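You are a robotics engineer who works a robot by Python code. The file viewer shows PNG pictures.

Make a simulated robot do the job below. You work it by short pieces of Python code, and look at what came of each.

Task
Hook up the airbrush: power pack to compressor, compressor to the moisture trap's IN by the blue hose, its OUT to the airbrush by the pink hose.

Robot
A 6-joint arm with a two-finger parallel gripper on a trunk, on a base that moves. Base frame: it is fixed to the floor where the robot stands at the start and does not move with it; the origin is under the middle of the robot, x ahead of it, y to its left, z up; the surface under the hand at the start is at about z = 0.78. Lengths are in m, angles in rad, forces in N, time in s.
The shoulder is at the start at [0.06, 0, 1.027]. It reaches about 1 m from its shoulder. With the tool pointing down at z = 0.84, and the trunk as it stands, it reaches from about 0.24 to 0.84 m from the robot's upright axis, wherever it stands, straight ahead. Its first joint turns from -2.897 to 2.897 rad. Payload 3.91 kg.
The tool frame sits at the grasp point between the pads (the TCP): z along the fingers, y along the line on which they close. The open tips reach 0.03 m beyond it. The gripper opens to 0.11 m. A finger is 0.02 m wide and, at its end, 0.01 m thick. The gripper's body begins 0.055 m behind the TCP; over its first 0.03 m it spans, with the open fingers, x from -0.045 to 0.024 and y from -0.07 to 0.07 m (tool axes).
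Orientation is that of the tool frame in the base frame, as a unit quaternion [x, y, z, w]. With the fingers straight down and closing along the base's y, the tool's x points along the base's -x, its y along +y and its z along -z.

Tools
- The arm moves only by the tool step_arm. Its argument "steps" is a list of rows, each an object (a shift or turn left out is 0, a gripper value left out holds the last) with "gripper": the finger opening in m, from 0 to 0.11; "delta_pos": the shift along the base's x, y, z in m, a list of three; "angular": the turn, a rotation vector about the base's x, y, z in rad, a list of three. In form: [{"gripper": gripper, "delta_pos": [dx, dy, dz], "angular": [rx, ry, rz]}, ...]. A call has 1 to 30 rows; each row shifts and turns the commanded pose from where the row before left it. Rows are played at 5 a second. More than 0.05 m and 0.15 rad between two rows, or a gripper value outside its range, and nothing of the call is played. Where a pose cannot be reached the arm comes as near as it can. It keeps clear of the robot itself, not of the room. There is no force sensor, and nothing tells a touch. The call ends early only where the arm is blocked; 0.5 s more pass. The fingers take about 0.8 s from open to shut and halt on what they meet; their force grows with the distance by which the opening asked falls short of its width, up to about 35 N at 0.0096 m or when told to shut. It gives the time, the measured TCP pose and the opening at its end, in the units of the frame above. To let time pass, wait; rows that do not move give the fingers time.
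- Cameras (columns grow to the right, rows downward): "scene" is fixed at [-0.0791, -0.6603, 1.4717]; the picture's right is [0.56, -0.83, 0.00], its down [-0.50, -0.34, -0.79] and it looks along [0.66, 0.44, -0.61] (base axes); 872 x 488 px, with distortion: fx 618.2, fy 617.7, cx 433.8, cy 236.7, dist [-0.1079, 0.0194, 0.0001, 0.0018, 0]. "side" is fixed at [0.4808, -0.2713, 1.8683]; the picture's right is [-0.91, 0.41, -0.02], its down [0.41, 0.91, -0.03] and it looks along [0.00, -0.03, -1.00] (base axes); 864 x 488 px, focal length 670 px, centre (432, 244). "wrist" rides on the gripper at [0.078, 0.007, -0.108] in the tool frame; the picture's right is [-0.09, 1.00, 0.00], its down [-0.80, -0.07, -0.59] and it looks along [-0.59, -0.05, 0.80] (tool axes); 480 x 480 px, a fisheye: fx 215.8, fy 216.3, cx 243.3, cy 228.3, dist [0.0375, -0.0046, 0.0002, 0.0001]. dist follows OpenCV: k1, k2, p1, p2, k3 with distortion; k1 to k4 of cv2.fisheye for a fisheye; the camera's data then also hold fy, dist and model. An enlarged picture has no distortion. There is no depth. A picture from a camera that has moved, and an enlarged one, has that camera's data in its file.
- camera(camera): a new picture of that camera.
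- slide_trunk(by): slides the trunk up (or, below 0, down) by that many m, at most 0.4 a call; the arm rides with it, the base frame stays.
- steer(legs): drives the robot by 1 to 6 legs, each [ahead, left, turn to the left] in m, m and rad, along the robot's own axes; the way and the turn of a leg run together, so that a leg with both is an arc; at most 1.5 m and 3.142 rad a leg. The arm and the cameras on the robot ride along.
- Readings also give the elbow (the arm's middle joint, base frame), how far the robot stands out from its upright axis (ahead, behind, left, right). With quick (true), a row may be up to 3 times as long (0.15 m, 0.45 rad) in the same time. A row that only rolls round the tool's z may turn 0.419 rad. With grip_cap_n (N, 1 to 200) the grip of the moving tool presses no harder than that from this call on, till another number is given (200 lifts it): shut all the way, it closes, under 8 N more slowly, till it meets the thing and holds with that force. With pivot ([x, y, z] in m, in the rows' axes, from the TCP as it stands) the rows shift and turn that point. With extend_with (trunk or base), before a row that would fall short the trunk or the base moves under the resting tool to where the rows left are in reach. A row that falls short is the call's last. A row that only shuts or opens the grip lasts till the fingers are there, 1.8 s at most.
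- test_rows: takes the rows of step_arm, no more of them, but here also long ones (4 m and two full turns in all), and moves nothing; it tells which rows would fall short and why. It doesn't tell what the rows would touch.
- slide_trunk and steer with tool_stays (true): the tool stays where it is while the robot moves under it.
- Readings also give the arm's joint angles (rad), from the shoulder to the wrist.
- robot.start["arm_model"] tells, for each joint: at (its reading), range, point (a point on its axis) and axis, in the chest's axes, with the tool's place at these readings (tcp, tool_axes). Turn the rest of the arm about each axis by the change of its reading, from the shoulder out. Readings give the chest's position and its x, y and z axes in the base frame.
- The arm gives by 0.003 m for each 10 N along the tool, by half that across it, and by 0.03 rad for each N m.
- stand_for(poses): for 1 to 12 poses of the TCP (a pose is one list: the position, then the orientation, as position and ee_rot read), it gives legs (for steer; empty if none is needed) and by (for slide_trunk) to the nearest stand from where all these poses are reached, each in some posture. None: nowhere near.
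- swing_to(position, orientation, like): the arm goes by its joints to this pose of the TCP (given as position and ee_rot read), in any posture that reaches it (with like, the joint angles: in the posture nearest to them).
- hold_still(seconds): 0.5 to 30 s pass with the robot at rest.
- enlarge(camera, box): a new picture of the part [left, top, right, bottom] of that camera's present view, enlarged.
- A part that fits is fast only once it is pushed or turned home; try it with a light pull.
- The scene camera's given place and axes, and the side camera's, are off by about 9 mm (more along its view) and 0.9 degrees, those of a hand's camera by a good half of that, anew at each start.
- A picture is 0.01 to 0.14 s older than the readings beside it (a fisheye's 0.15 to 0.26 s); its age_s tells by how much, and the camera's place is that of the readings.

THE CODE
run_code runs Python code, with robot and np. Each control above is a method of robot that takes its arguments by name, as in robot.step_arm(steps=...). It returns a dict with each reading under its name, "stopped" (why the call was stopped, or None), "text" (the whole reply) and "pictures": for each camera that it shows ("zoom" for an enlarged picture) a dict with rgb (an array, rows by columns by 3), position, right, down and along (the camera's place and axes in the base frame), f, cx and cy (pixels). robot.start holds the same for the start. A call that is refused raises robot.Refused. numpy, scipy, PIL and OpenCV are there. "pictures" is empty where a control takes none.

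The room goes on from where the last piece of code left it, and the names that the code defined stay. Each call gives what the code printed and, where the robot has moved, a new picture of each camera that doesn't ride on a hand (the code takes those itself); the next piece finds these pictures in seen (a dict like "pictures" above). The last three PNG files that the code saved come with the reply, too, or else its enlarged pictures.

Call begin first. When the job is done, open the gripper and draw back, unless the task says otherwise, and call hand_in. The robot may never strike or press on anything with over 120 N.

Request:
begin()

```text
The code runs in /workdir/runs/start0.
t: 0.0
position: [0.4888, 0.1324, 1.0757]
ee_rot: [0.0, 1.0, 0.0, 0.001]
width: 0.1099
joint angles: [-0.443, 0.391, 0.0, 1.504, 0.0, 1.246, 0.443]
elbow: [0.1666, 0.0501, 1.4439]
trunk travel left (down, up): [-0.442, 0.098]
robot x, y, heading: [-0.0008, -0.0008, -0.002]
stands out: [0.537, 0.28, 0.28, 0.28]
chest position: [0.0005, -0.0006, 1.028]
chest axes: [[1.0, 0.0, -0.0007], [0.0, 1.0, -0.0005], [0.0007, 0.0005, 1.0]]
at 0 s; pictures: scene, side
```

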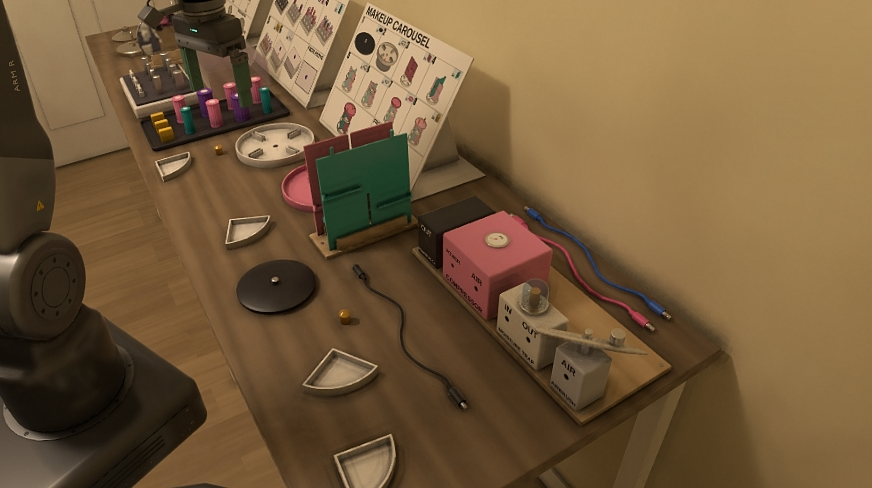

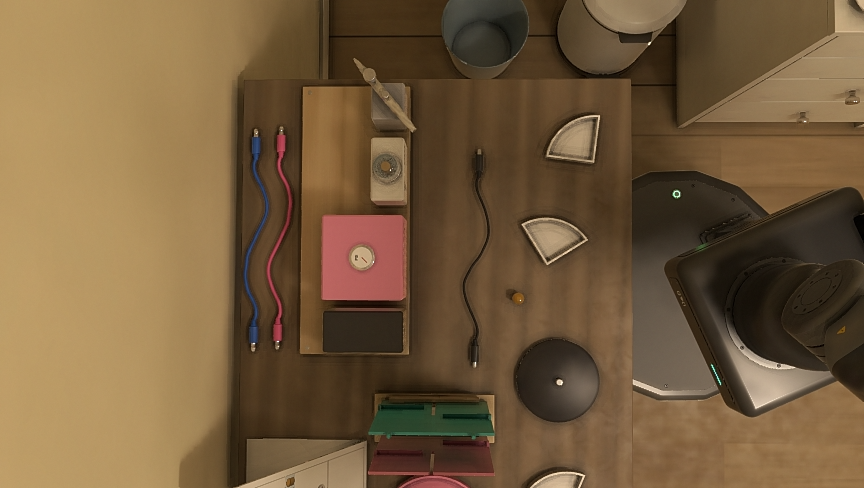

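```python
import json
s=robot.start
for k,v in s.items():
    if k not in('pictures',): print(k, v)
for c,p in s['pictures'].items():
    print(c,{k:v for k,v in p.items() if k!='rgb'})
r=robot.enlarge(camera='scene',box=[400,180,690,430])
r=robot.enlarge(camera='side',box=[220,50,520,380])
```

```text
stopped None
text t: 0.0
position: [0.4888, 0.1324, 1.0757]
ee_rot: [0.0, 1.0, 0.0, 0.001]
width: 0.1099
joint angles: [-0.443, 0.391, 0.0, 1.504, 0.0, 1.246, 0.443]
elbow: [0.1666, 0.0501, 1.4439]
trunk travel left (down, up): [-0.442, 0.098]
robot x, y, heading: [-0.0008, -0.0008, -0.002]
stands out: [0.537, 0.28, 0.28, 0.28]
chest position: [0.0005, -0.0006, 1.028]
chest axes: [[1.0, 0.0, -0.0007], [0.0, 1.0, -0.0005], [0.0007, 0.0005, 1.0]]
t 0.0
position [0.4888, 0.1324, 1.0757]
ee_rot [0.0, 1.0, 0.0, 0.001]
width 0.1099
joint angles [-0.443, 0.391, 0.0, 1.504, 0.0, 1.246, 0.443]
elbow [0.1666, 0.0501, 1.4439]
trunk travel left (down, up) [-0.442, 0.098]
robot x, y, heading [-0.0008, -0.0008, -0.002]
stands out [0.537, 0.28, 0.28, 0.28]
chest position [0.0005, -0.0006, 1.028]
chest axes [[1.0, 0.0, -0.0007], [0.0, 1.0, -0.0005], [0.0007, 0.0005, 1.0]]
arm_model {'at': [-0.44366, 0.39183, 0.0, 1.50378, 0.0, 1.24599, 0.44384], 'range': [[-2.86234, 2.86234], [-1.46608, 2.05949], [0.0, 0.0], [0.03491, 2.6529], [-2.86234, 2.86234], [-2.00713, 2.00713], [-3.00197, 3.00197]], 'point': [[0.0594, -0.0004, -0.1798], [0.0592, -0.0005, 0.0002], [0.1036, 0.0206, 0.1194], [0.1655, 0.05, 0.4168], [0.2498, 0.09, 0.3327], [0.4873, 0.1309, 0.2548], [0.4874, 0.1309, 0.1848]], 'axis': [[0.0007, 0.0005, -1.0], [-0.4293, 0.9032, 0.0001], [0.0, 0.0, 0.0], [-0.4293, 0.9032, 0.0001], [0.8562, 0.407, -0.3182], [-0.4293, 0.9032, 0.0001], [0.0008, 0.0004, -1.0]], 'slides': [False, False, False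, False, False, False, False], 'tcp': [0.4875, 0.131, 0.0498], 'tool_axes': [[-1.0, 0.0001, -0.0008], [0.0001, 1.0, 0.0004], [0.0008, 0.0004, -1.0]]}
scene {'position': array([-0.0791, -0.6603,  1.4717]), 'right': array([ 0.5581, -0.8298,  0.    ]), 'down': array([-0.5036, -0.3387, -0.7948]), 'along': array([ 0.6595,  0.4436, -0.6069]), 'f': 618.2, 'cx': 433.8, 'cy': 236.7, 'fy': 617.7, 'dist': array([-1.079e-01,  1.940e-02,  1.000e-04,  1.800e-03,  0.000e+00]), 'model': 'radial', 'age_s': 0.094}
wrist {'position': array([0.4114, 0.139 , 1.1838]), 'right': array([0.0897, 0.996 , 0.0011]), 'down': array([ 0.8011, -0.0727,  0.5941]), 'along': array([ 0.5918, -0.0524, -0.8044]), 'f': 215.8, 'cx': 243.3, 'cy': 228.3, 'fy': 216.3, 'dist': array([ 0.0375, -0.0046,  0.0002,  0.0001]), 'model': 'fisheye', 'age_s': 0.224}
side {'position': array([ 0.4808, -0.2713,  1.8683]), 'right': array([-0.9112,  0.4116, -0.0157]), 'down': array([ 0.4119,  0.9107, -0.0294]), 'along': array([ 0.0022, -0.0332, -0.9994]), 'f': 670.4, 'cx': 432.0, 'cy': 244.0, 'age_s': 0.081}
at 0 s; pictures: 002_zoom.png, 003_zoom.png
```

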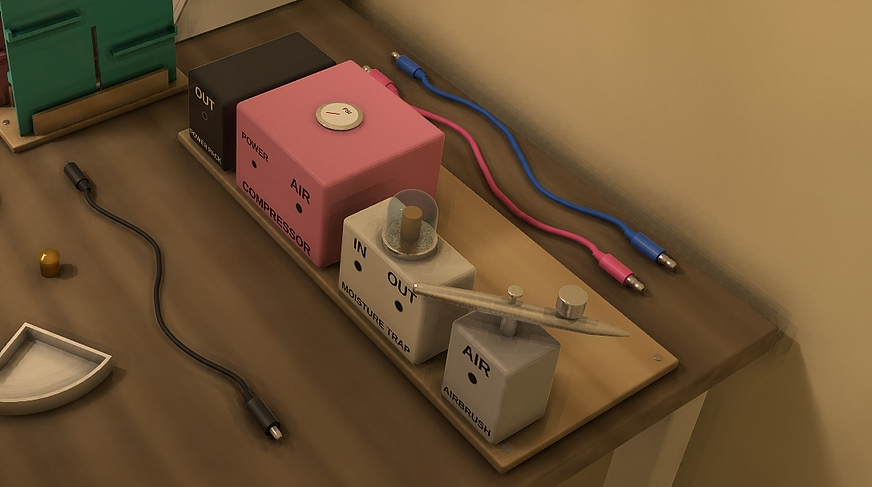

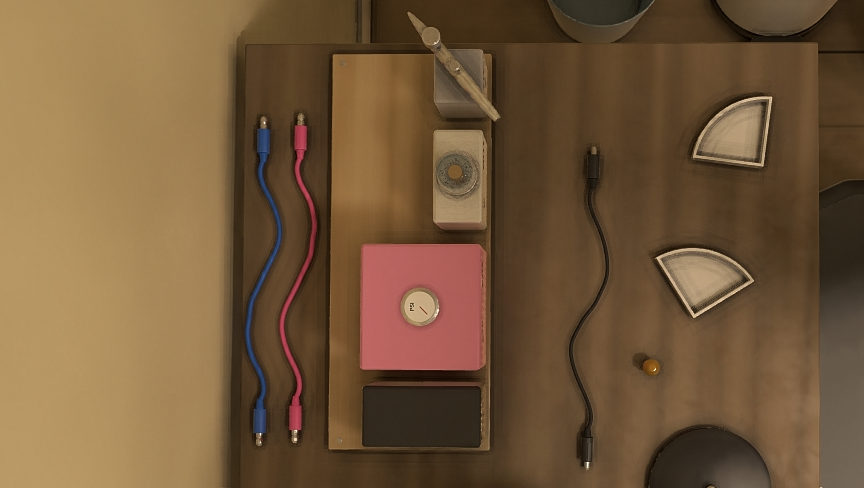

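```python
from PIL import Image
def save(p,name,scale=1):
    im=Image.fromarray(np.asarray(p['rgb']).astype(np.uint8))
    if scale!=1: im=im.resize((int(im.width*scale),int(im.height*scale)),Image.LANCZOS)
    im.save(name)
r=robot.camera(camera='wrist'); print(r['text']); save(r['pictures']['wrist'],'w.png',2)
r=robot.enlarge(camera='side',box=[430,130,530,190]); save(r['pictures']['zoom'],'a.png'); print({k:v for k,v in r['pictures']['zoom'].items() if k!='rgb'})
r=robot.enlarge(camera='side',box=[430,325,530,385]); save(r['pictures']['zoom'],'b.png')
```

```text
taken
{'position': array([ 0.4808, -0.2713,  1.8683]), 'right': array([-0.9112,  0.4116, -0.0157]), 'down': array([ 0.4119,  0.9107, -0.0294]), 'along': array([ 0.0022, -0.0332, -0.9994]), 'f': 5452.5, 'cx': 41.6, 'cy': 927.2, 'age_s': 0.081}
at 0 s; pictures: w.png, a.png, b.png
```

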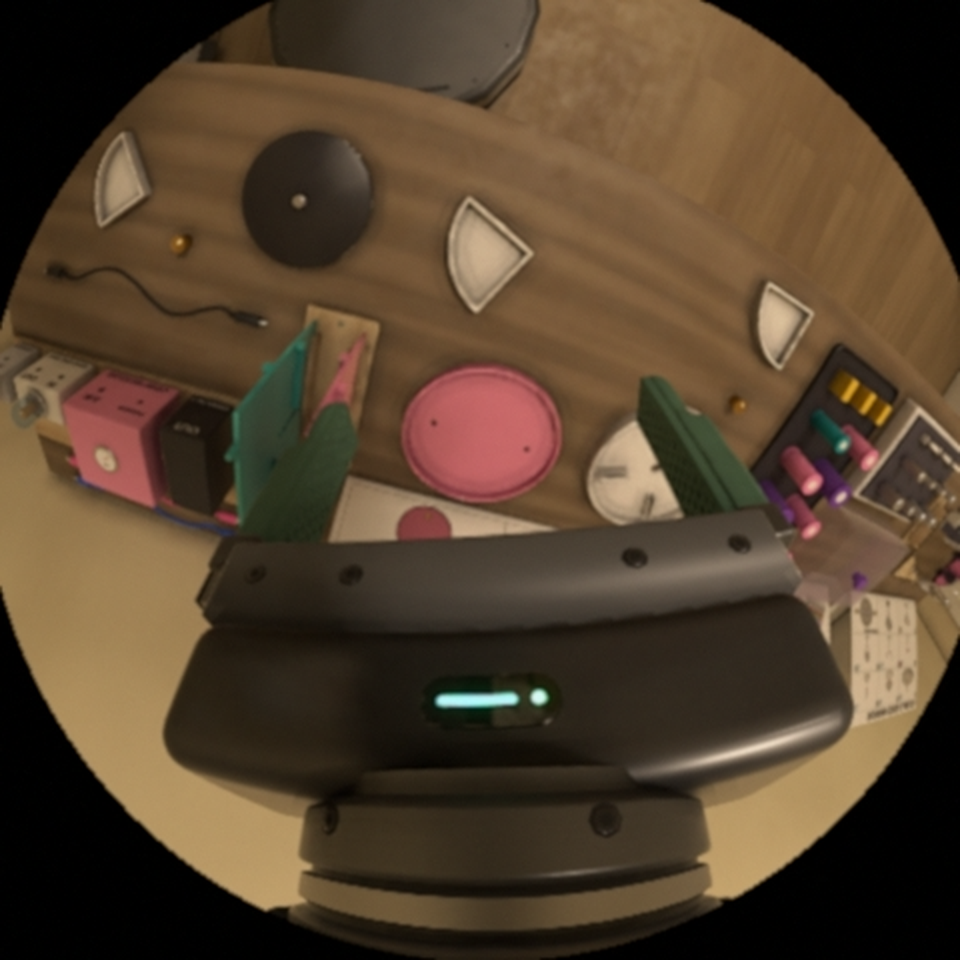

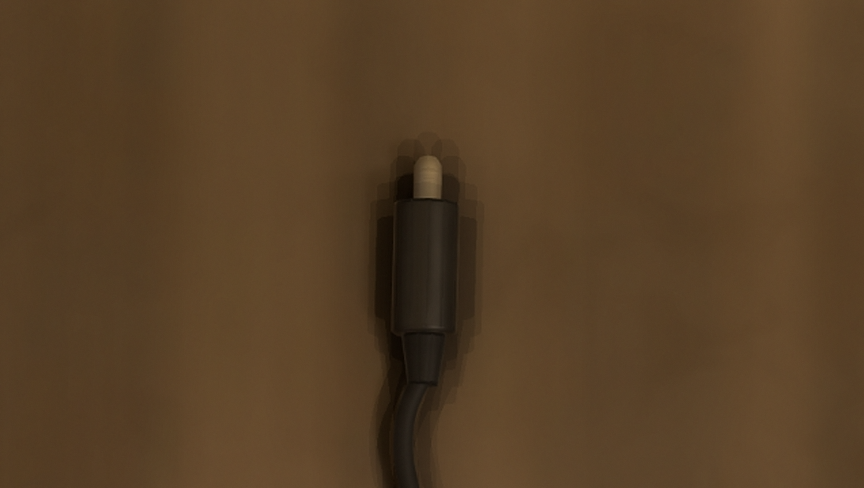

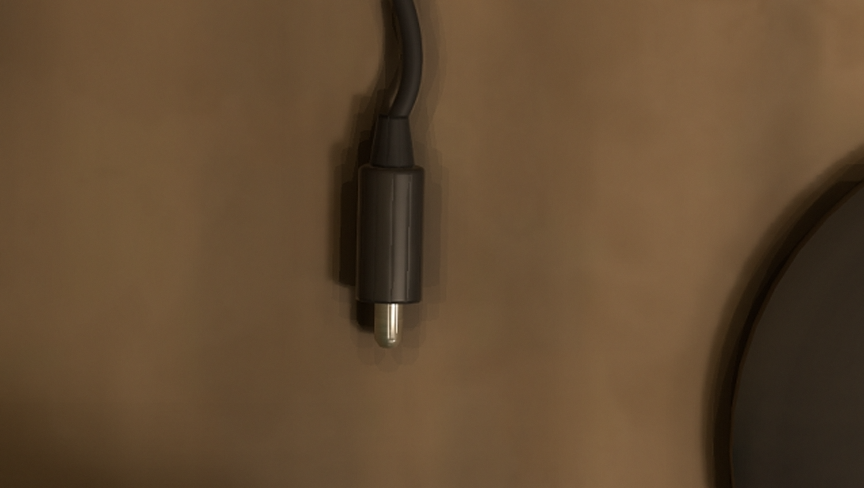

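```python
r=robot.enlarge(camera='side',box=[220,110,320,170]); save(r['pictures']['zoom'],'a.png')
r=robot.enlarge(camera='side',box=[220,305,320,365]); save(r['pictures']['zoom'],'b.png')
r=robot.enlarge(camera='scene',box=[400,200,545,320]); save(r['pictures']['zoom'],'c.png')
```

```text
at 0 s; pictures: a.png, b.png, c.png
```

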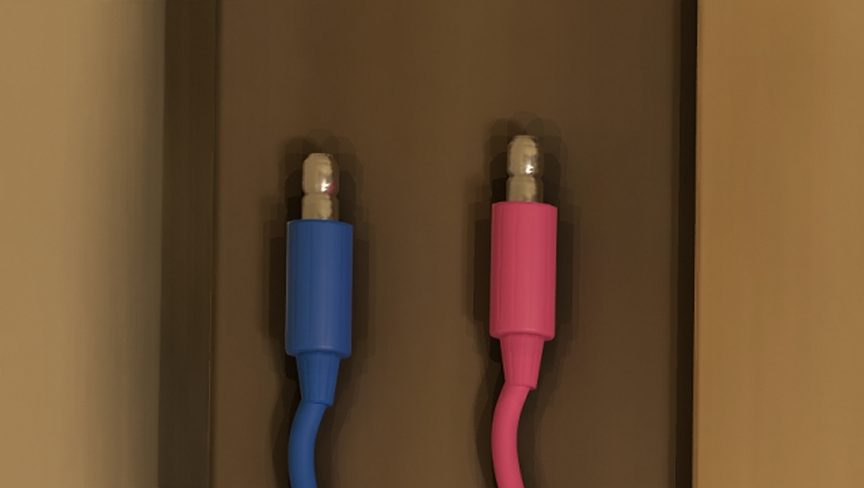

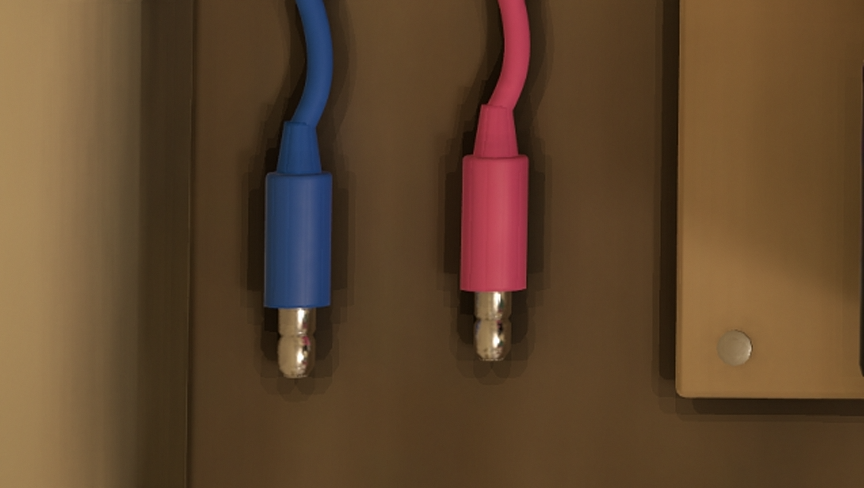

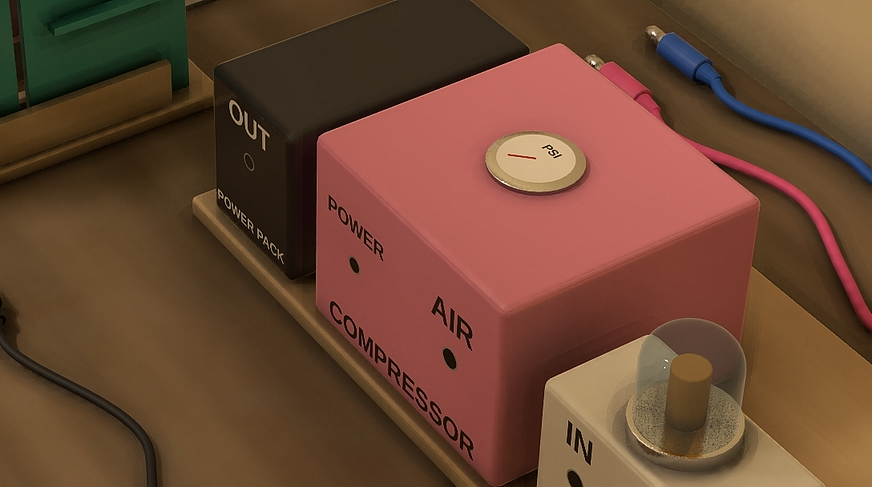

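```python
import cv2
from scipy.spatial.transform import Rotation as Rot
from scipy.optimize import least_squares
def camR(p): return np.array([p['right'],p['down'],p['along']],float)
def norm_ray(p,px):
    x=(px[0]-p['cx'])/p['f']; y=(px[1]-p['cy'])/p.get('fy',p['f'])
    m=p.get('model')
    if m=='radial' and 'dist' in p:
        K=np.array([[p['f'],0,p['cx']],[0,p['fy'],p['cy']],[0,0,1]])
        q=cv2.undistortPoints(np.array([[px]],float),K,np.array(p['dist']))[0,0]; d=np.array([q[0],q[1],1])
    elif m=='fisheye' and 'dist' in p:
        td=np.hypot(x,y); k=p['dist']; t=td
        for i in range(20): t=td/(1+k[0]*t**2+k[1]*t**4+k[2]*t**6+k[3]*t**8)
        d=np.array([np.sin(t)*x/max(td,1e-9),np.sin(t)*y/max(td,1e-9),np.cos(t)])
    else: d=np.array([x,y,1])
    return d/np.linalg.norm(d)
def ray(p,px):
    d=camR(p).T@norm_ray(p,px); return np.array(p['position'],float),d/np.linalg.norm(d)
def proj_c(p,c):
    m=p.get('model')
    if m=='fisheye' and 'dist' in p:
        rr=np.hypot(c[0],c[1]); t=np.arctan2(rr,c[2]); k=p['dist']; td=t*(1+k[0]*t**2+k[1]*t**4+k[2]*t**6+k[3]*t**8)
        x,y=c[0]/rr*td,c[1]/rr*td
    else:
        x,y=c[0]/c[2],c[1]/c[2]
        if m=='radial' and 'dist' in p:
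            k1,k2,p1,p2,k3=p['dist']; r2=x*x+y*y; s=1+k1*r2+k2*r2*r2+k3*r2**3
            x,y=x*s+2*p1*x*y+p2*(r2+2*x*x), y*s+p1*(r2+2*y*y)+2*p2*x*y
    return np.array([p['cx']+p['f']*x,p['cy']+p.get('fy',p['f'])*y])
def proj(p,X): return proj_c(p,camR(p)@(np.array(X)-p['position']))
def onz(p,px,z):
    o,d=ray(p,px); return o+d*(z-o[2])/d[2]
def tri(rays):
    A=np.zeros((3,3));b=np.zeros(3)
    for o,d in rays:
        M=np.eye(3)-np.outer(d,d);A+=M;b+=M@o
    X=np.linalg.solve(A,b); return X,[np.linalg.norm(np.cross(X-o,d)) for o,d in rays]
S0=robot.start['pictures']
a=onz(S0['side'],(631,80),.78); b=onz(S0['side'],(633,480),.78)
print(a,b,np.degrees(np.arctan2(*(b-a)[1::-1])))
a=onz(S0['side'],(411,86),.79); b=onz(S0['side'],(409,354),.79)
print(a,b,np.degrees(np.arctan2(*(b-a)[1::-1])))
for n,ps,pc in [('bead',(518,297),(344,315)),('cordA',(474,355),(360,272)),('cordB',(479,162),(457,397)),('blue1',(256,145),(656,308)),('blue2',(254,334),(534,213)),('gauge',(361,257),(497,239)),('tblcorner',(244,80),(724,350))]:
    print(n,tri([ray(S0['side'],ps),ray(S0['scene'],pc)]))
r=robot.enlarge(camera='scene',box=[110,0,310,130]); save(r['pictures']['zoom'],'a.png')
r=robot.enlarge(camera='wrist',box=[100,160,400,320]); save(r['pictures']['zoom'],'b.png');print({k:v for k,v in r['pictures']['zoom'].items() if k!='rgb'}, r['pictures']['zoom']['rgb'].shape)
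r=robot.enlarge(camera='scene',box=[480,270,660,420]); save(r['pictures']['zoom'],'c.png');print({k:v for k,v in r['pictures']['zoom'].items() if k!='rgb'})
```

```text
[ 0.07791022 -0.41737878  0.78      ] [0.34563232 0.1694012  0.78      ] 65.4748547632647
[ 0.40869401 -0.5547153   0.79      ] [ 0.58935822 -0.16160168  0.79      ] 65.31779014089409
bead (array([ 0.39563832, -0.17643655,  0.81651373]), [np.float64(0.0014233463974422246), np.float64(0.0014233463974420728)])
cordA (array([ 0.49666636, -0.12179677,  0.80374813]), [np.float64(0.002906929678445203), np.float64(0.002906929678445473)])
cordB (array([ 0.36354969, -0.39610211,  0.81247684]), [np.float64(0.0026472502055406464), np.float64(0.0026472502055404764)])
blue1 (array([ 0.67275679, -0.56459105,  0.8166081 ]), [np.float64(0.000670737592337212), np.float64(0.0006707375923373279)])
blue2 (array([ 0.7967156 , -0.29323323,  0.81538679]), [np.float64(0.0007171876555933547), np.float64(0.0007171876555936061)])
gauge (array([ 0.58377299, -0.32850611,  0.90594382]), [np.float64(0.00023815101999400166), np.float64(0.0002381510199941159)])
tblcorner (array([ 0.65092911, -0.67424644,  0.80650218]), [np.float64(0.003679413903622948), np.float64(0.0036794139036230586)])
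{'position': array([0.4114, 0.139 , 1.1838]), 'right': array([0.0897, 0.996 , 0.0011]), 'down': array([ 0.8011, -0.0727,  0.5941]), 'along': array([ 0.5918, -0.0524, -0.8044]), 'f': 274.4, 'cx': 225.0, 'cy': 219.2, 'age_s': 0.224} (480, 480, 3)
{'position': array([-0.0791, -0.6603,  1.4717]), 'right': array([ 0.5581, -0.8298,  0.    ]), 'down': array([-0.5036, -0.3387, -0.7948]), 'along': array([ 0.6595,  0.4436, -0.6069]), 'f': 1951.1, 'cx': -1.8, 'cy': -105.3, 'age_s': 0.094}
at 0 s; pictures: a.png, b.png, c.png
```

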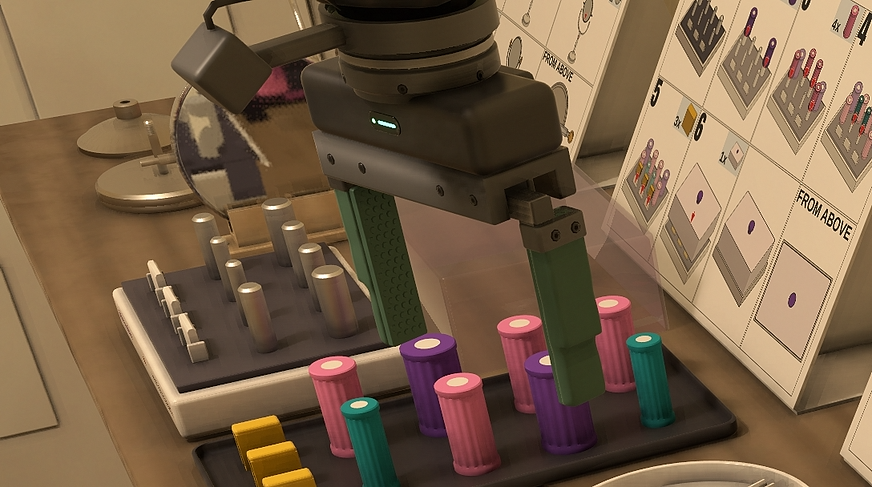

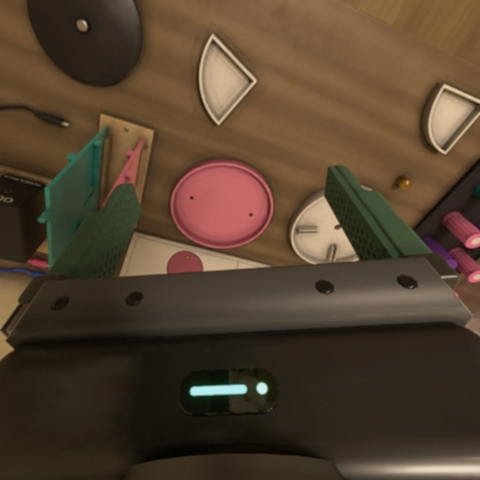

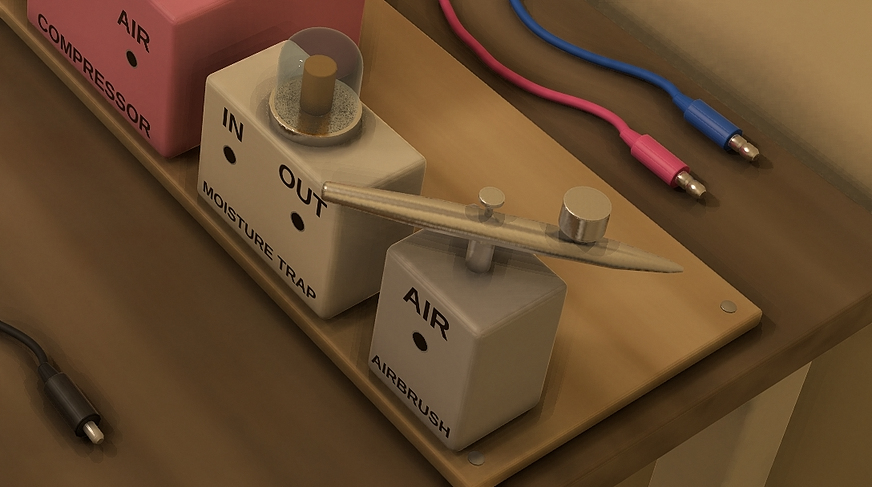

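```python
YAW=np.radians(-24.6)
U=np.array([np.cos(YAW),np.sin(YAW),0]);V=np.array([-np.sin(YAW),np.cos(YAW),0]);Z=np.array([0,0,1.])
def T(u,v,z): return u*U+v*V+z*Z
def uvz(X): return np.round([X@U,X@V,X[2]],4)
def ori(yaw_deg,pitch_deg,roll_deg=0):
    # yaw: pin direction from +u (ccw); pitch: hand leans back over the cable; roll about pin direction
    y=YAW+np.radians(yaw_deg);a=np.radians(pitch_deg)
    p=np.array([np.cos(y),np.sin(y),0])
    z=np.sin(a)*p-np.cos(a)*Z; x=-np.cos(a)*p-np.sin(a)*Z
    R=np.column_stack([x,np.cross(z,x),z])
    return Rot.from_rotvec(p*np.radians(roll_deg)).as_matrix()@R
st={'r':robot.start}
st['cp']=np.array(robot.start['position']); st['cR']=Rot.from_quat(robot.start['ee_rot']).as_matrix()
def cur():
    r=st['r']; return np.array(r['position']),Rot.from_quat(r['ee_rot']).as_matrix()
def rows_to(p0,R0,p,R,sp=0.03,sa=0.12,g=None):
    dp=np.array(p)-p0; rv=Rot.from_matrix(R@R0.T).as_rotvec()
    n=int(max(1,np.ceil(np.linalg.norm(dp)/sp),np.ceil(np.linalg.norm(rv)/sa)))
    rows=[]
    for i in range(n):
        row={'delta_pos':[float(x) for x in dp/n],'angular':[float(x) for x in rv/n]}
        if g is not None: row['gripper']=float(g)
        rows.append(row)
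    return rows
def show(tag=''):
    p,R=cur(); r=st['r']
    print(tag,'uvz',uvz(p),'err mm',np.round((uvz(p)-uvz(st['cp']))*1000,1),'rot err',np.round(Rot.from_matrix(R@st['cR'].T).as_rotvec(),3),'w',r['width'],'stop',r['stopped'],'t',r['t'])
def play(rows,**kw):
    for i in range(0,len(rows),30):
        r=robot.step_arm(steps=rows[i:i+30],**kw); st['r']=r
        for row in rows[i:i+30]:
            st['cp']=st['cp']+np.array(row.get('delta_pos',[0,0,0])); st['cR']=Rot.from_rotvec(row.get('angular',[0,0,0])).as_matrix()@st['cR']
        if r['stopped']:
            print('STOPPED',r['text']); st['cp'],st['cR']=cur(); raise RuntimeError('stopped')
    return r
def go(p=None,R=None,sp=0.03,sa=0.12,g=None,tag='',quiet=False,**kw):
    if p is None:p=st['cp']
    if R is None:R=st['cR']
    r=play(rows_to(st['cp'],st['cR'],p,R,sp,sa,g),**kw)
    if not quiet: show(tag)
    return r
def test(p,R):
    r=robot.test_rows(steps=rows_to(st['cp'],st['cR'],p,R,0.5,1.0)); print(r['text'])
go(T(0.42,0.0,1.08),ori(0,0))
r=go(T(0.46,-0.12,0.98),ori(0,20))
print(r['text']); print(r['pictures'].keys())
r=robot.camera(camera='wrist'); save(r['pictures']['wrist'],'w.png',2); print(r.keys())
r=robot.enlarge(camera='wrist',box=[200,170,280,250]); save(r['pictures']['zoom'],'b.png')
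```

```text
uvz [ 4.1950e-01 -1.0000e-03  1.0824e+00] err mm [-0.5 -1.   2.4] rot err [ 0.002 -0.     0.   ] w 0.1099 stop None t 2.9
 uvz [ 0.4603 -0.1213  0.9792] err mm [ 0.3 -1.3 -0.8] rot err [-0.002  0.004 -0.005] w 0.1099 stop None t 5.0
t: 5.0
position: [0.368, -0.3019, 0.9792]
ee_rot: [0.212, 0.962, -0.039, 0.168]
width: 0.1099
joint angles: [0.658, 0.386, 0.0, 1.861, 0.136, 0.56, -0.328]
elbow: [0.1519, -0.0718, 1.4456]
joints allow a turn about the tool's z of: [3.316, -2.618]
trunk travel left (down, up): [-0.442, 0.098]
robot x, y, heading: [-0.0008, -0.0008, -0.002]
stands out: [0.412, 0.28, 0.28, 0.37]
chest position: [0.0001, -0.0007, 1.0269]
chest axes: [[1.0, 0.0, -0.0003], [0.0, 1.0, 0.0008], [0.0003, -0.0008, 1.0]]
dict_keys([])
dict_keys(['stopped', 'text', 'taken', 'pictures'])
at 5 s; pictures: scene, side, w.png, b.png
```

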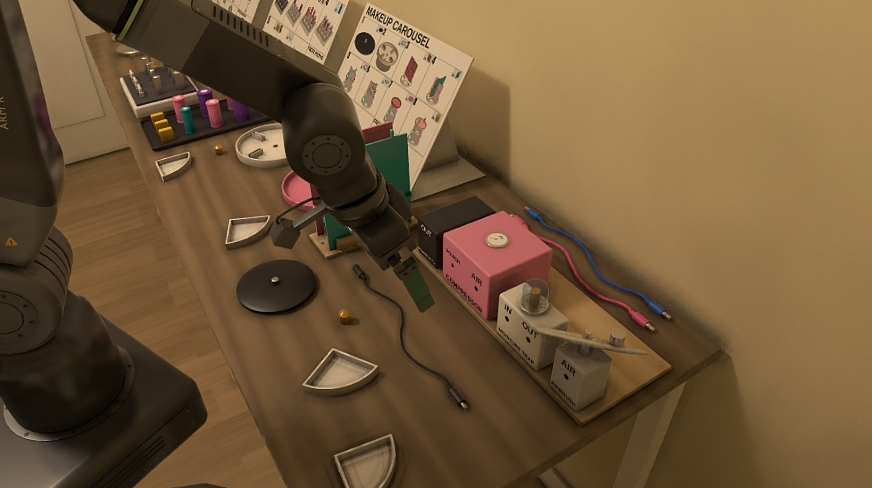

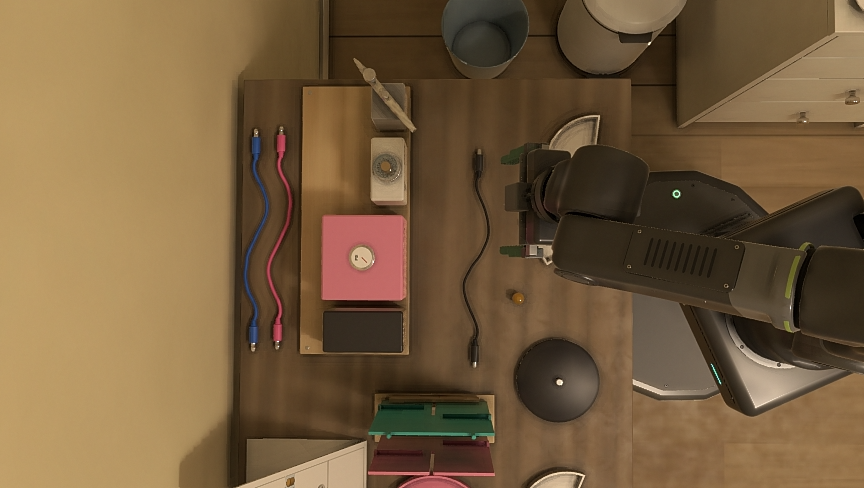

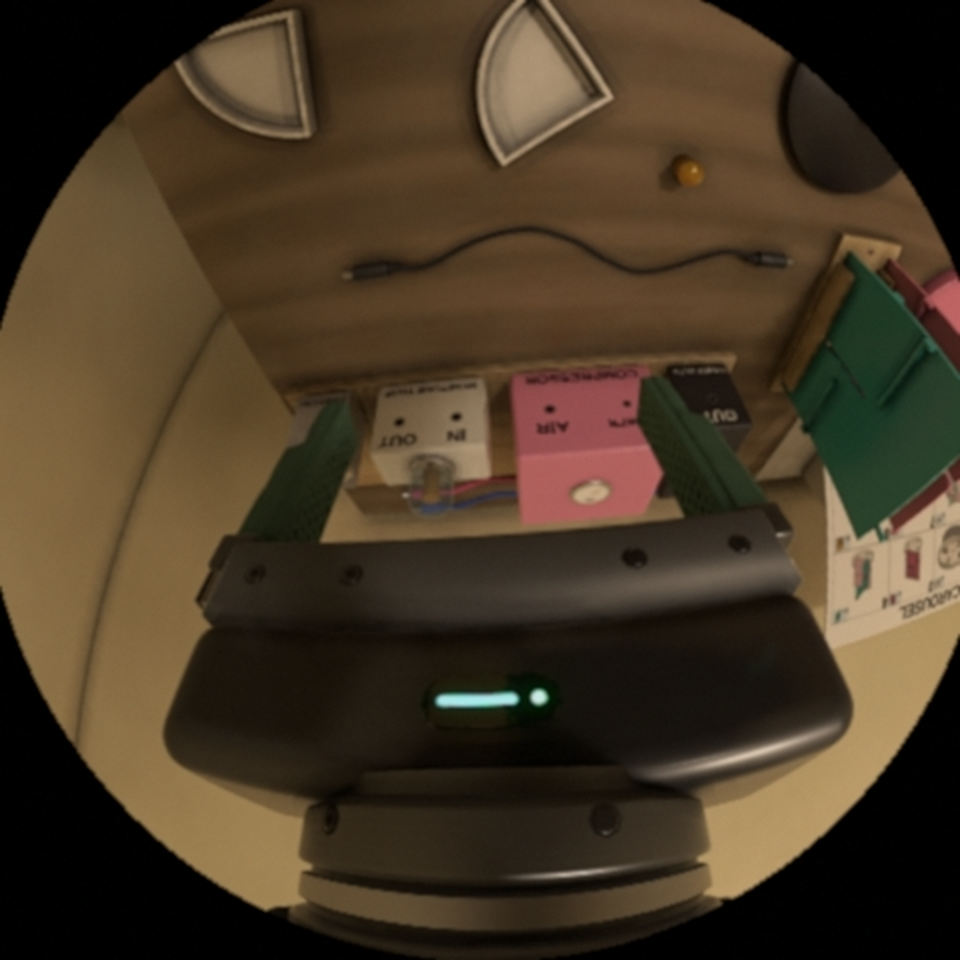

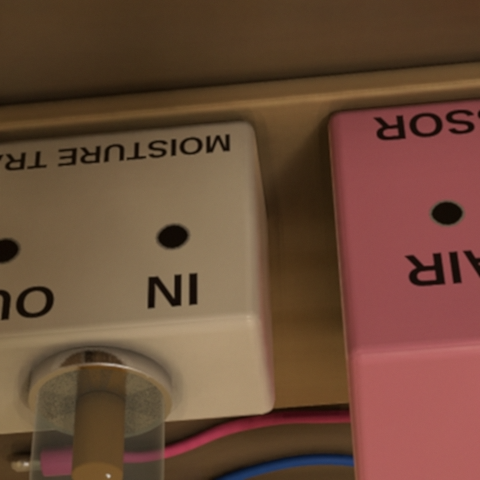

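```python
from scipy import ndimage as ndi
from PIL import ImageDraw
W=robot.camera(camera='wrist')['pictures']['wrist']
P={}
for n,pw,pc in [('pOUT',(713/2,398/2),(441.5*0+425.5,241.5)),('POWER',(627/2,404/2),(452.5,265.5)),('cAIR',(550/2,409/2),(476,288.5)),('IN',(457/2,417/2),(506.5,319)),('tOUT',(399/2,422/2),(528,339.5))]:
    X,e=tri([ray(W,pw),ray(S0['scene'],pc)]);P[n]=X;print(n,uvz(X),np.round(e,4))
o,d=ray(S0['scene'],(567,377)); P['aAIR']=o+d*((P['tOUT']-o)@U)/(d@U); print(uvz(P['aAIR']))
SIZE={'wrist':(480,480),'scene':(872,488),'side':(864,488)}
CAL={'wrist':np.zeros(6),'scene':np.zeros(6),'side':np.zeros(6)}
def corr(p,cam,d=None):
    d=CAL[cam] if d is None else d
    q=dict(p); Rm=camR(p).T
    u_,_,vt=np.linalg.svd(Rm); Rm=u_@vt
    q['position']=np.array(p['position'])+Rm@d[:3]
    Rn=Rm@Rot.from_rotvec(d[3:]).as_matrix()
    q['right'],q['down'],q['along']=Rn.T
    return q
def shot(cam): return robot.camera(camera=cam)['pictures'][cam]
def zoom_px(cam,c,half):
    w,h=SIZE[cam]; hx=half*w/h
    x=np.clip(c[0],hx,w-hx);y=np.clip(c[1],half,h-half)
    return robot.enlarge(camera=cam,box=[int(round(x-hx)),int(round(y-half)),int(round(x+hx)),int(round(y+half))])['pictures']['zoom']
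def zoom_at(cam,X,half=40,full=None):
    if full is None: full=S0[cam] if cam!='wrist' else shot(cam)
    return zoom_px(cam,proj(corr(full,cam),X),half)
def find_hole(z,c,rad,search):
    g=z['rgb'].astype(float).mean(2)
    gs=ndi.gaussian_filter(g,rad*0.35); 
    # darkest disc near c
    yy,xx=np.mgrid[:g.shape[0],:g.shape[1]]
    m=np.hypot(xx-c[0],yy-c[1])<search
    if not m.any(): return None
    i=np.argmin(np.where(m,gs,1e9)); y0,x0=np.unravel_index(i,g.shape)
    rr=np.hypot(xx-x0,yy-y0)
    g1=ndi.gaussian_filter(g,0.8)
    lo=gs[y0,x0]; hi=np.median(g1[(rr>rad*1.5)&(rr<rad*1.9)])
    lab,n=ndi.label((g1<(lo+hi)/2)&(rr<rad*2.5)); k=lab[y0,x0]
    if k==0: return None
    mm=ndi.binary_fill_holes(lab==k); pts=np.column_stack([xx[mm],yy[mm]]).astype(float)
    ev=np.sqrt(np.linalg.eigvalsh(np.cov(pts.T)))*2
    return pts.mean(0),ev,mm.sum()/(np.pi*ev[0]*ev[1]),hi-lo
def tile(items,name,n=3,s=300):
    ims=[]
    for z,c,half,marks in items:
        im=Image.fromarray(z['rgb'].astype(np.uint8)).crop((int(c[0]-half),int(c[1]-half),int(c[0]-half)+2*half,int(c[1]-half)+2*half)).resize((s,s),Image.BICUBIC)
        dr=ImageDraw.Draw(im)
        for m,col in marks:
            x=(m[0]+.5-int(c[0]-half))*s/(2*half);y=(m[1]+.5-int(c[1]-half))*s/(2*half)
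            dr.line([x-6,y,x+6,y],fill=col);dr.line([x,y-6,x,y+6],fill=col)
        ims.append(im)
    out=Image.new('RGB',(s*n,s*((len(ims)+n-1)//n)))
    for i,im in enumerate(ims): out.paste(im,((i%n)*s,(i//n)*s))
    out.save(name)
OBS=[]
def strip(z): return {k:v for k,v in z.items() if k!='rgb'}
def obs_holes(cam,names,tag,search=0.006):
    full=S0[cam] if cam!='wrist' else shot(cam); items=[]
    for n in names:
        z=zoom_at(cam,P[n],40,full); zc=corr(z,cam); c=proj(zc,P[n]); dist=np.linalg.norm(P[n]-zc['position']); k=z['f']/dist
        k=np.linalg.norm(proj(zc,P[n]+0.001*V)-c)*1000; k=max(k,np.linalg.norm(proj(zc,P[n]+0.001*Z)-c)*1000)
        res=find_hole(z,c,0.0035*k,search*k)
        if res is None: print(n,'none'); continue
        ok=0.95<res[2]<1.05 and res[3]>15 and 0.002<res[1][1]/k<0.006
        print(tag,n,np.round(res[0],1),np.round(res[1]/k*1000,2),round(res[2],3),round(res[3]),ok)
        if ok: OBS.append(dict(cam=cam,name=n,p=strip(z),px=res[0],tag=tag))
        items.append((z,res[0],int(0.015*k),[(c,'yellow'),(res[0],'lime' if ok else 'red')]))
    return items
it=obs_holes('scene',list(P),'scene')+obs_holes('wrist',list(P)[:5],'w0')
tile(it,'a.png',6,200)
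```

```text
pOUT [0.6129 0.0626 0.8399] [0.0041 0.0041]
POWER [ 0.6156 -0.0142  0.8408] [0.0049 0.0049]
cAIR [ 0.6165 -0.0774  0.8405] [0.0048 0.0048]
IN [ 0.6178 -0.1522  0.8399] [0.004 0.004]
tOUT [ 0.6186 -0.2001  0.84  ] [0.0044 0.0044]
[ 0.6186 -0.2823  0.8501]
pOUT none
scene POWER [438.  221.2] [1.94 4.4 ] 0.996 84 True
scene cAIR [437.8 221.1] [2.36 5.23] 0.998 93 True
scene IN [441.4 221.6] [2.44 5.16] 0.997 109 True
scene tOUT [442.6 226.6] [2.44 5.01] 0.997 83 True
scene aAIR [425.9 238.6] [2.26 4.64] 0.998 60 True
w0 pOUT [196.9 249.1] [1.67 2.86] 0.989 4 False
w0 POWER [210.9 234.7] [2.38 3.38] 0.996 82 True
w0 cAIR [223.7 233.9] [3.1  4.08] 0.998 97 True
w0 IN [233.9 230.8] [3.25 4.31] 0.998 109 True
w0 tOUT [244.5 235. ] [3.23 4.42] 0.998 74 True
at 5 s; pictures: a.png
```

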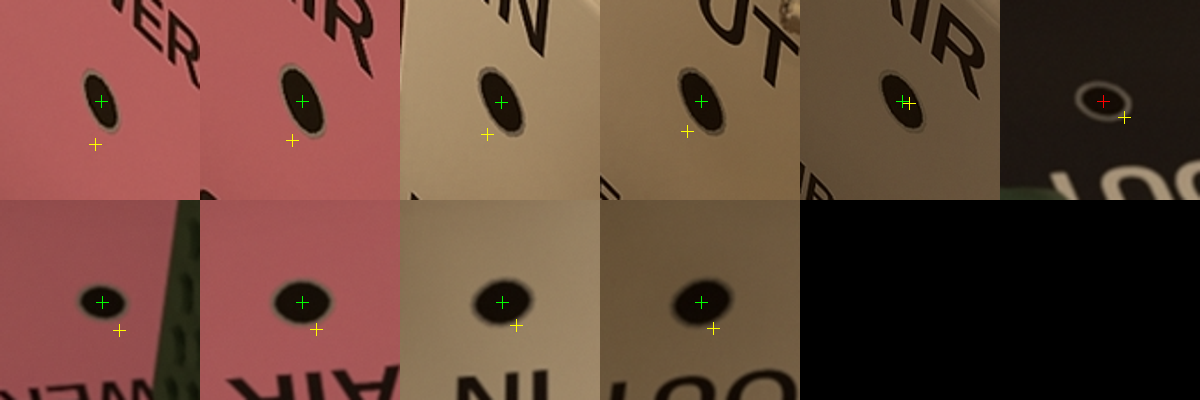

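```python
def find_ring(z,c,rad,search):
    g=ndi.gaussian_filter(z['rgb'].astype(float).mean(2),0.8)
    yy,xx=np.mgrid[:g.shape[0],:g.shape[1]]; rr=np.hypot(xx-c[0],yy-c[1])
    bg=np.median(g[rr<search+rad]); best=None
    for th in (4,7,10,14):
        lab,n=ndi.label(g>bg+th,np.ones((3,3)))
        for k,sl in enumerate(ndi.find_objects(lab),1):
            m=lab[sl]==k
            if m.sum()<15 or m.sum()>20*rad*rad: continue
            mm=ndi.binary_fill_holes(m)
            if mm.sum()-m.sum()<0.3*rad*rad: continue
            pts=np.column_stack([xx[sl][mm],yy[sl][mm]]).astype(float); ev=np.sqrt(np.linalg.eigvalsh(np.cov(pts.T)))*2
            dd=np.linalg.norm(pts.mean(0)-c)
            if dd<search and ev[1]<rad*1.7 and (best is None or dd<best[0]+2): best=(dd,(pts.mean(0),ev,mm.sum()/(np.pi*ev[0]*ev[1]),99))
    return None if best is None else best[1]
def obs_holes(cam,names,tag,search=0.006,verbose=False):
    full=S0[cam] if cam!='wrist' else shot(cam); items=[]
    for n in names:
        z=zoom_at(cam,P[n],40,full); zc=corr(z,cam); c=proj(zc,P[n])
        k=max(np.linalg.norm(proj(zc,P[n]+0.001*V)-c),np.linalg.norm(proj(zc,P[n]+0.001*Z)-c))*1000
        res=(find_ring if n=='pOUT' else find_hole)(z,c,0.0035*k,search*k*(1.5 if n=='pOUT' else 1))
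        if res is None: print(tag,n,'none'); continue
        ok=0.97<res[2]<1.03 and res[3]>15 and 0.002<res[1][1]/k<0.006
        if verbose or not ok: print(tag,n,np.round(res[0],1),np.round(res[1]/k*1000,2),round(res[2],3),round(res[3]),ok)
        if ok: OBS.append(dict(cam=cam,name=n,p=strip(z),px=res[0],tag=tag))
        items.append((z,res[0],int(0.015*k),[(c,'yellow'),(res[0],'lime' if ok else 'red')]))
    return items
it=obs_holes('scene',['pOUT'],'scene')+obs_holes('wrist',['pOUT'],'w0')
H6=list(P)
for i,(pos,o) in enumerate([((0.48,-0.22,0.93),(0,30)),((0.50,-0.12,0.92),(25,25)),((0.50,-0.02,0.93),(0,30)),((0.48,-0.05,0.93),(-30,30))]):
    go(T(*pos),ori(*o)); robot.hold_still(seconds=0.5)
    it+=obs_holes('wrist',H6,'w%d'%(i+1))
tile(it,'a.png',7,170)
```

```text
uvz [ 0.4782 -0.2211  0.9296] err mm [-1.8 -1.1 -0.4] rot err [ 0.003  0.005 -0.   ] w 0.1099 stop None t 6.3
w1 pOUT none
w1 aAIR [222.4 263.9] [4.9  5.56] 0.78 49 False
 uvz [ 0.5009 -0.1216  0.9206] err mm [ 0.9 -1.6  0.6] rot err [-0.002 -0.001 -0.005] w 0.1099 stop None t 8.6
w2 aAIR [270.5 272.2] [3.8  5.78] 0.789 35 False
 uvz [ 0.501  -0.0206  0.9305] err mm [ 1.  -0.6  0.5] rot err [0.004 0.004 0.007] w 0.1099 stop None t 10.9
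w3 aAIR [279.3 264.7] [4.42 5.76] 0.773 26 False
 uvz [ 0.5019 -0.022   0.9323] err mm [21.9 28.   2.3] rot err [0.006 0.004 0.52 ] w 0.1099 stop None t 11.7
w4 aAIR [275.3 263. ] [4.3  6.05] 0.783 31 False
at 12 s; pictures: scene, side, a.png
```

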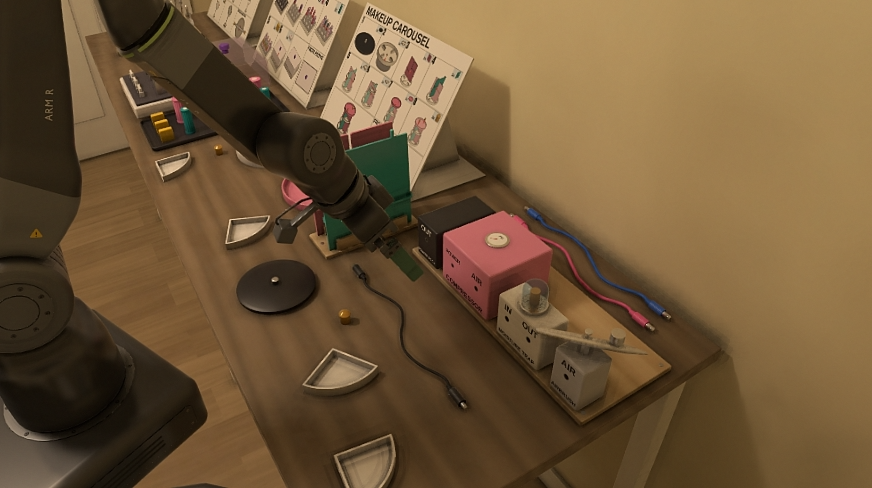

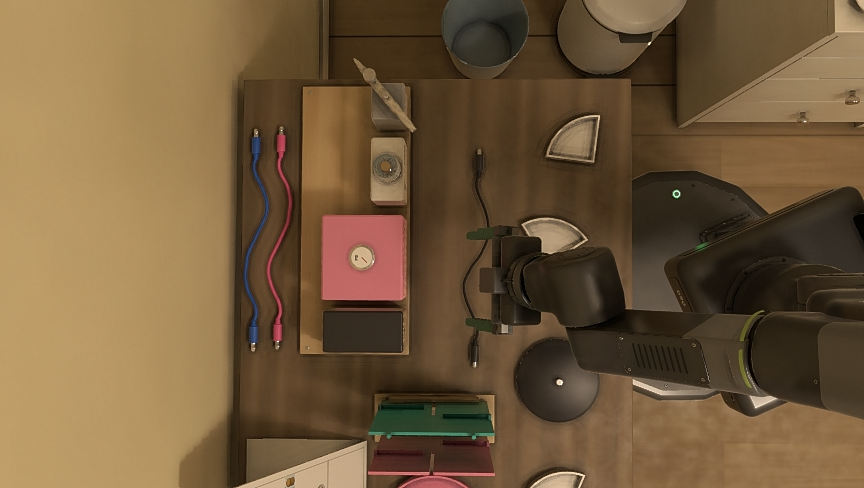

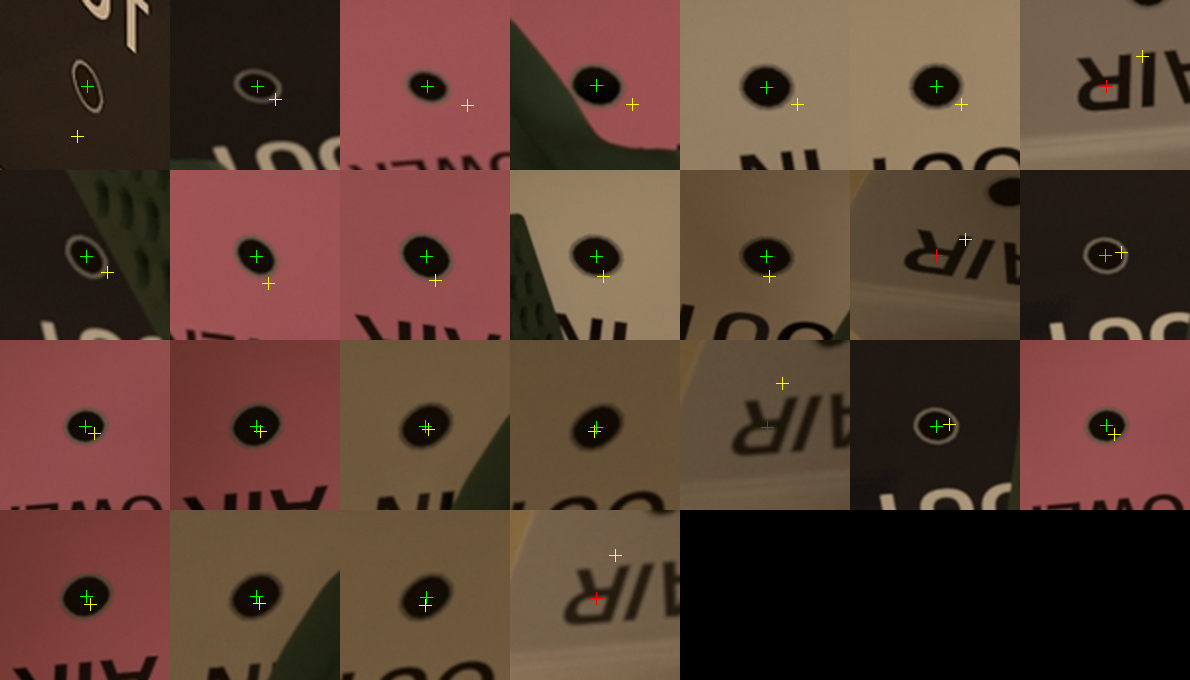

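```python
print(st['r']['text']); print(st['r'].keys())
st['cp'],st['cR']=cur()
test(T(0.48,-0.05,0.93),ori(-30,30))
```

```text
t: 11.7
position: [0.4472, -0.2289, 0.9323]
ee_rot: [0.208, 0.944, -0.054, 0.25]
width: 0.1099
joint angles: [0.384, 0.511, 0.0, 2.044, -0.311, 0.072, 0.353]
elbow: [0.2151, -0.0622, 1.4276]
out of reach, approached as far as the arm can: row 1 (row 1: the arm can't take that pose from this posture; short by 0.007 m and 0.105 rad)
joints allow a turn about the tool's z of: [2.793, -3.84]
trunk travel left (down, up): [-0.442, 0.098]
robot x, y, heading: [-0.0008, -0.0008, -0.002]
stands out: [0.494, 0.28, 0.28, 0.297]
chest position: [0.001, -0.0006, 1.0273]
chest axes: [[1.0, 0.0, -0.0006], [0.0, 1.0, 0.0006], [0.0006, -0.0006, 1.0]]
dict_keys(['stopped', 'text', 't', 'position', 'ee_rot', 'width', 'joint angles', 'elbow', 'out of reach, approached as far as the arm can', "joints allow a turn about the tool's z of", 'trunk travel left (down, up)', 'robot x, y, heading', 'stands out', 'chest position', 'chest axes', 'pictures'])
would fall short: row 1 (row 1: the arm can't take that pose from this posture; short by 0.035 m and 0.506 rad; another posture of the arm reaches the last pose; with extend_with the robot looks for a place from which the rows are in reach)
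at 12 s; pictures: scene, side
```

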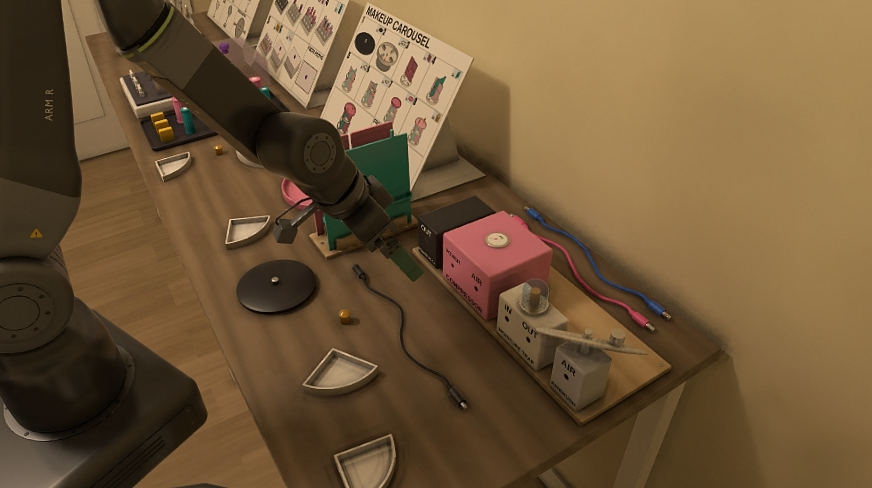

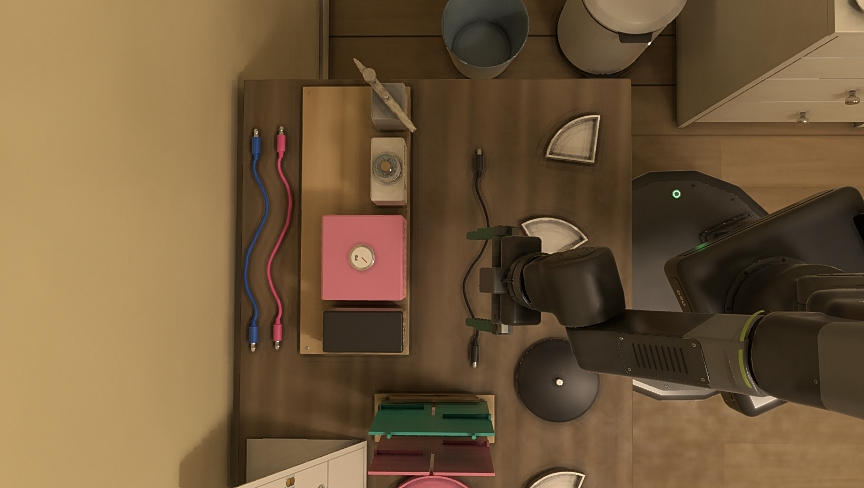

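```python
AM=robot.start['arm_model']; IDX=[0,1,3,4,5,6]
def fk(q,chest=None,all_=False):
    if chest is None: chest=np.array(st['r']['chest position'])
    R=np.eye(3);t=np.zeros(3);pts=[]
    for i in IDX:
        a=np.array(AM['axis'][i]);a/=np.linalg.norm(a);p=np.array(AM['point'][i])
        pts.append(R@p+t+chest)
        Ri=Rot.from_rotvec(a*(q[i]-AM['at'][i])).as_matrix()
        t=t+R@(p-Ri@p);R=R@Ri
    out=(R@np.array(AM['tcp'])+t+chest,R@np.array(AM['tool_axes']).T)
    return out+(pts,) if all_ else out
def ik(p,R,q0=None,dz=0):
    q0=np.array(st['r']['joint angles'] if q0 is None else q0,float); ch=np.array(st['r']['chest position'])+dz*Z
    def f(x):
        q=q0.copy();q[IDX]=x;pp,RR=fk(q,ch)
        return np.r_[pp-p,0.3*Rot.from_matrix(RR@R.T).as_rotvec()]
    s=least_squares(f,q0[IDX]); q=q0.copy();q[IDX]=s.x
    return q,np.linalg.norm(s.fun)
print(fk(st['r']['joint angles'])[0],cur()[0])
def play(rows,**kw):
    for i in range(0,len(rows),30):
        r=robot.step_arm(steps=rows[i:i+30],**kw); st['r']=r
        for row in rows[i:i+30]:
            st['cp']=st['cp']+np.array(row.get('delta_pos',[0,0,0])); st['cR']=Rot.from_rotvec(row.get('angular',[0,0,0])).as_matrix()@st['cR']
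        if r['stopped'] or any('reach' in k or 'block' in k for k in r.keys()):
            print('STOPPED',r['text']); st['cp'],st['cR']=cur(); raise RuntimeError('stopped')
    return r
qs=[0.4,0.5,0,1.8,0,0.7,0]
for dz in (0,-0.1,-0.18):
  print('dz',dz)
  for pos,o in [((0.58,0.06,0.86),(0,25)),((0.58,-0.28,0.86),(0,25)),((0.52,-0.05,0.86),(0,25)),((0.50,0.1,0.82),(90,25)),((0.49,-0.21,0.82),(-90,25)),((0.83,-0.24,0.82),(-90,25)),((0.83,-0.24,0.82),(-50,40))]:
    q,e=ik(T(*pos),ori(*o),qs,dz); print(pos,o,np.round(q,2),round(e,4))
```

```text
[ 0.44562294 -0.22837932  0.93265456] [ 0.4472 -0.2289  0.9323]
dz 0
(0.58, 0.06, 0.86) (0, 25) [ 0.3   0.79  0.    1.9  -1.24  0.06  1.36] 0.0
(0.58, -0.28, 0.86) (0, 25) [ 0.92  0.89  0.    1.38  0.41  0.52 -0.82] 0.0
(0.52, -0.05, 0.86) (0, 25) [ 0.45  0.72  0.    1.89  0.1   0.1  -0.12] 0.0
(0.5, 0.1, 0.82) (90, 25) [ 0.34  0.86  0.    1.62  0.68  0.74 -2.01] 0.0
(0.49, -0.21, 0.82) (-90, 25) [ 0.68  0.9   0.    1.82 -0.98  0.52  2.21] 0.0
(0.83, -0.24, 0.82) (-90, 25) [ 0.58  1.68  0.   -0.09 -0.43  1.5   1.44] 0.0
(0.83, -0.24, 0.82) (-50, 40) [ 0.6   1.34  0.    0.81 -0.84  0.59  1.32] 0.0
dz -0.1
(0.58, 0.06, 0.86) (0, 25) [ 0.2   0.58  0.    1.74 -0.24  0.41  0.43] 0.0
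(0.58, -0.28, 0.86) (0, 25) [ 0.92  0.73  0.    1.35  0.31  0.7  -0.69] 0.0
(0.52, -0.05, 0.86) (0, 25) [ 0.45  0.48  0.    1.85  0.03  0.37 -0.05] 0.0
(0.5, 0.1, 0.82) (90, 25) [ 0.33  0.65  0.    1.62  0.56  0.91 -1.83] 0.0
(0.49, -0.21, 0.82) (-90, 25) [ 0.65  0.69  0.    1.77 -0.69  0.71  1.89] 0.0
(0.83, -0.24, 0.82) (-90, 25) [ 0.58  1.59  0.   -0.18 -0.43  1.65  1.37] 0.0023
(0.83, -0.24, 0.82) (-50, 40) [ 0.59  1.2   0.    0.79 -0.7   0.71  1.15] 0.0
dz -0.18
(0.58, 0.06, 0.86) (0, 25) [ 0.2   0.45  0.    1.64 -0.16  0.64  0.34] 0.0
(0.58, -0.28, 0.86) (0, 25) [ 0.92  0.62  0.    1.28  0.26  0.87 -0.62] 0.0
(0.52, -0.05, 0.86) (0, 25) [ 0.45  0.33  0.    1.76  0.02  0.61 -0.03] 0.0
(0.5, 0.1, 0.82) (90, 25) [ 0.32  0.5   0.    1.56  0.5   1.08 -1.7 ] 0.0
(0.49, -0.21, 0.82) (-90, 25) [ 0.64  0.55  0.    1.69 -0.56  0.89  1.72] 0.0
(0.83, -0.24, 0.82) (-90, 25) [ 0.58  1.49  0.   -0.18 -0.44  1.72  1.33] 0.0121
(0.83, -0.24, 0.82) (-50, 40) [ 0.59  1.11  0.    0.72 -0.6   0.84  1.02] 0.0
at 12 s; pictures: none, as the robot has not moved
```

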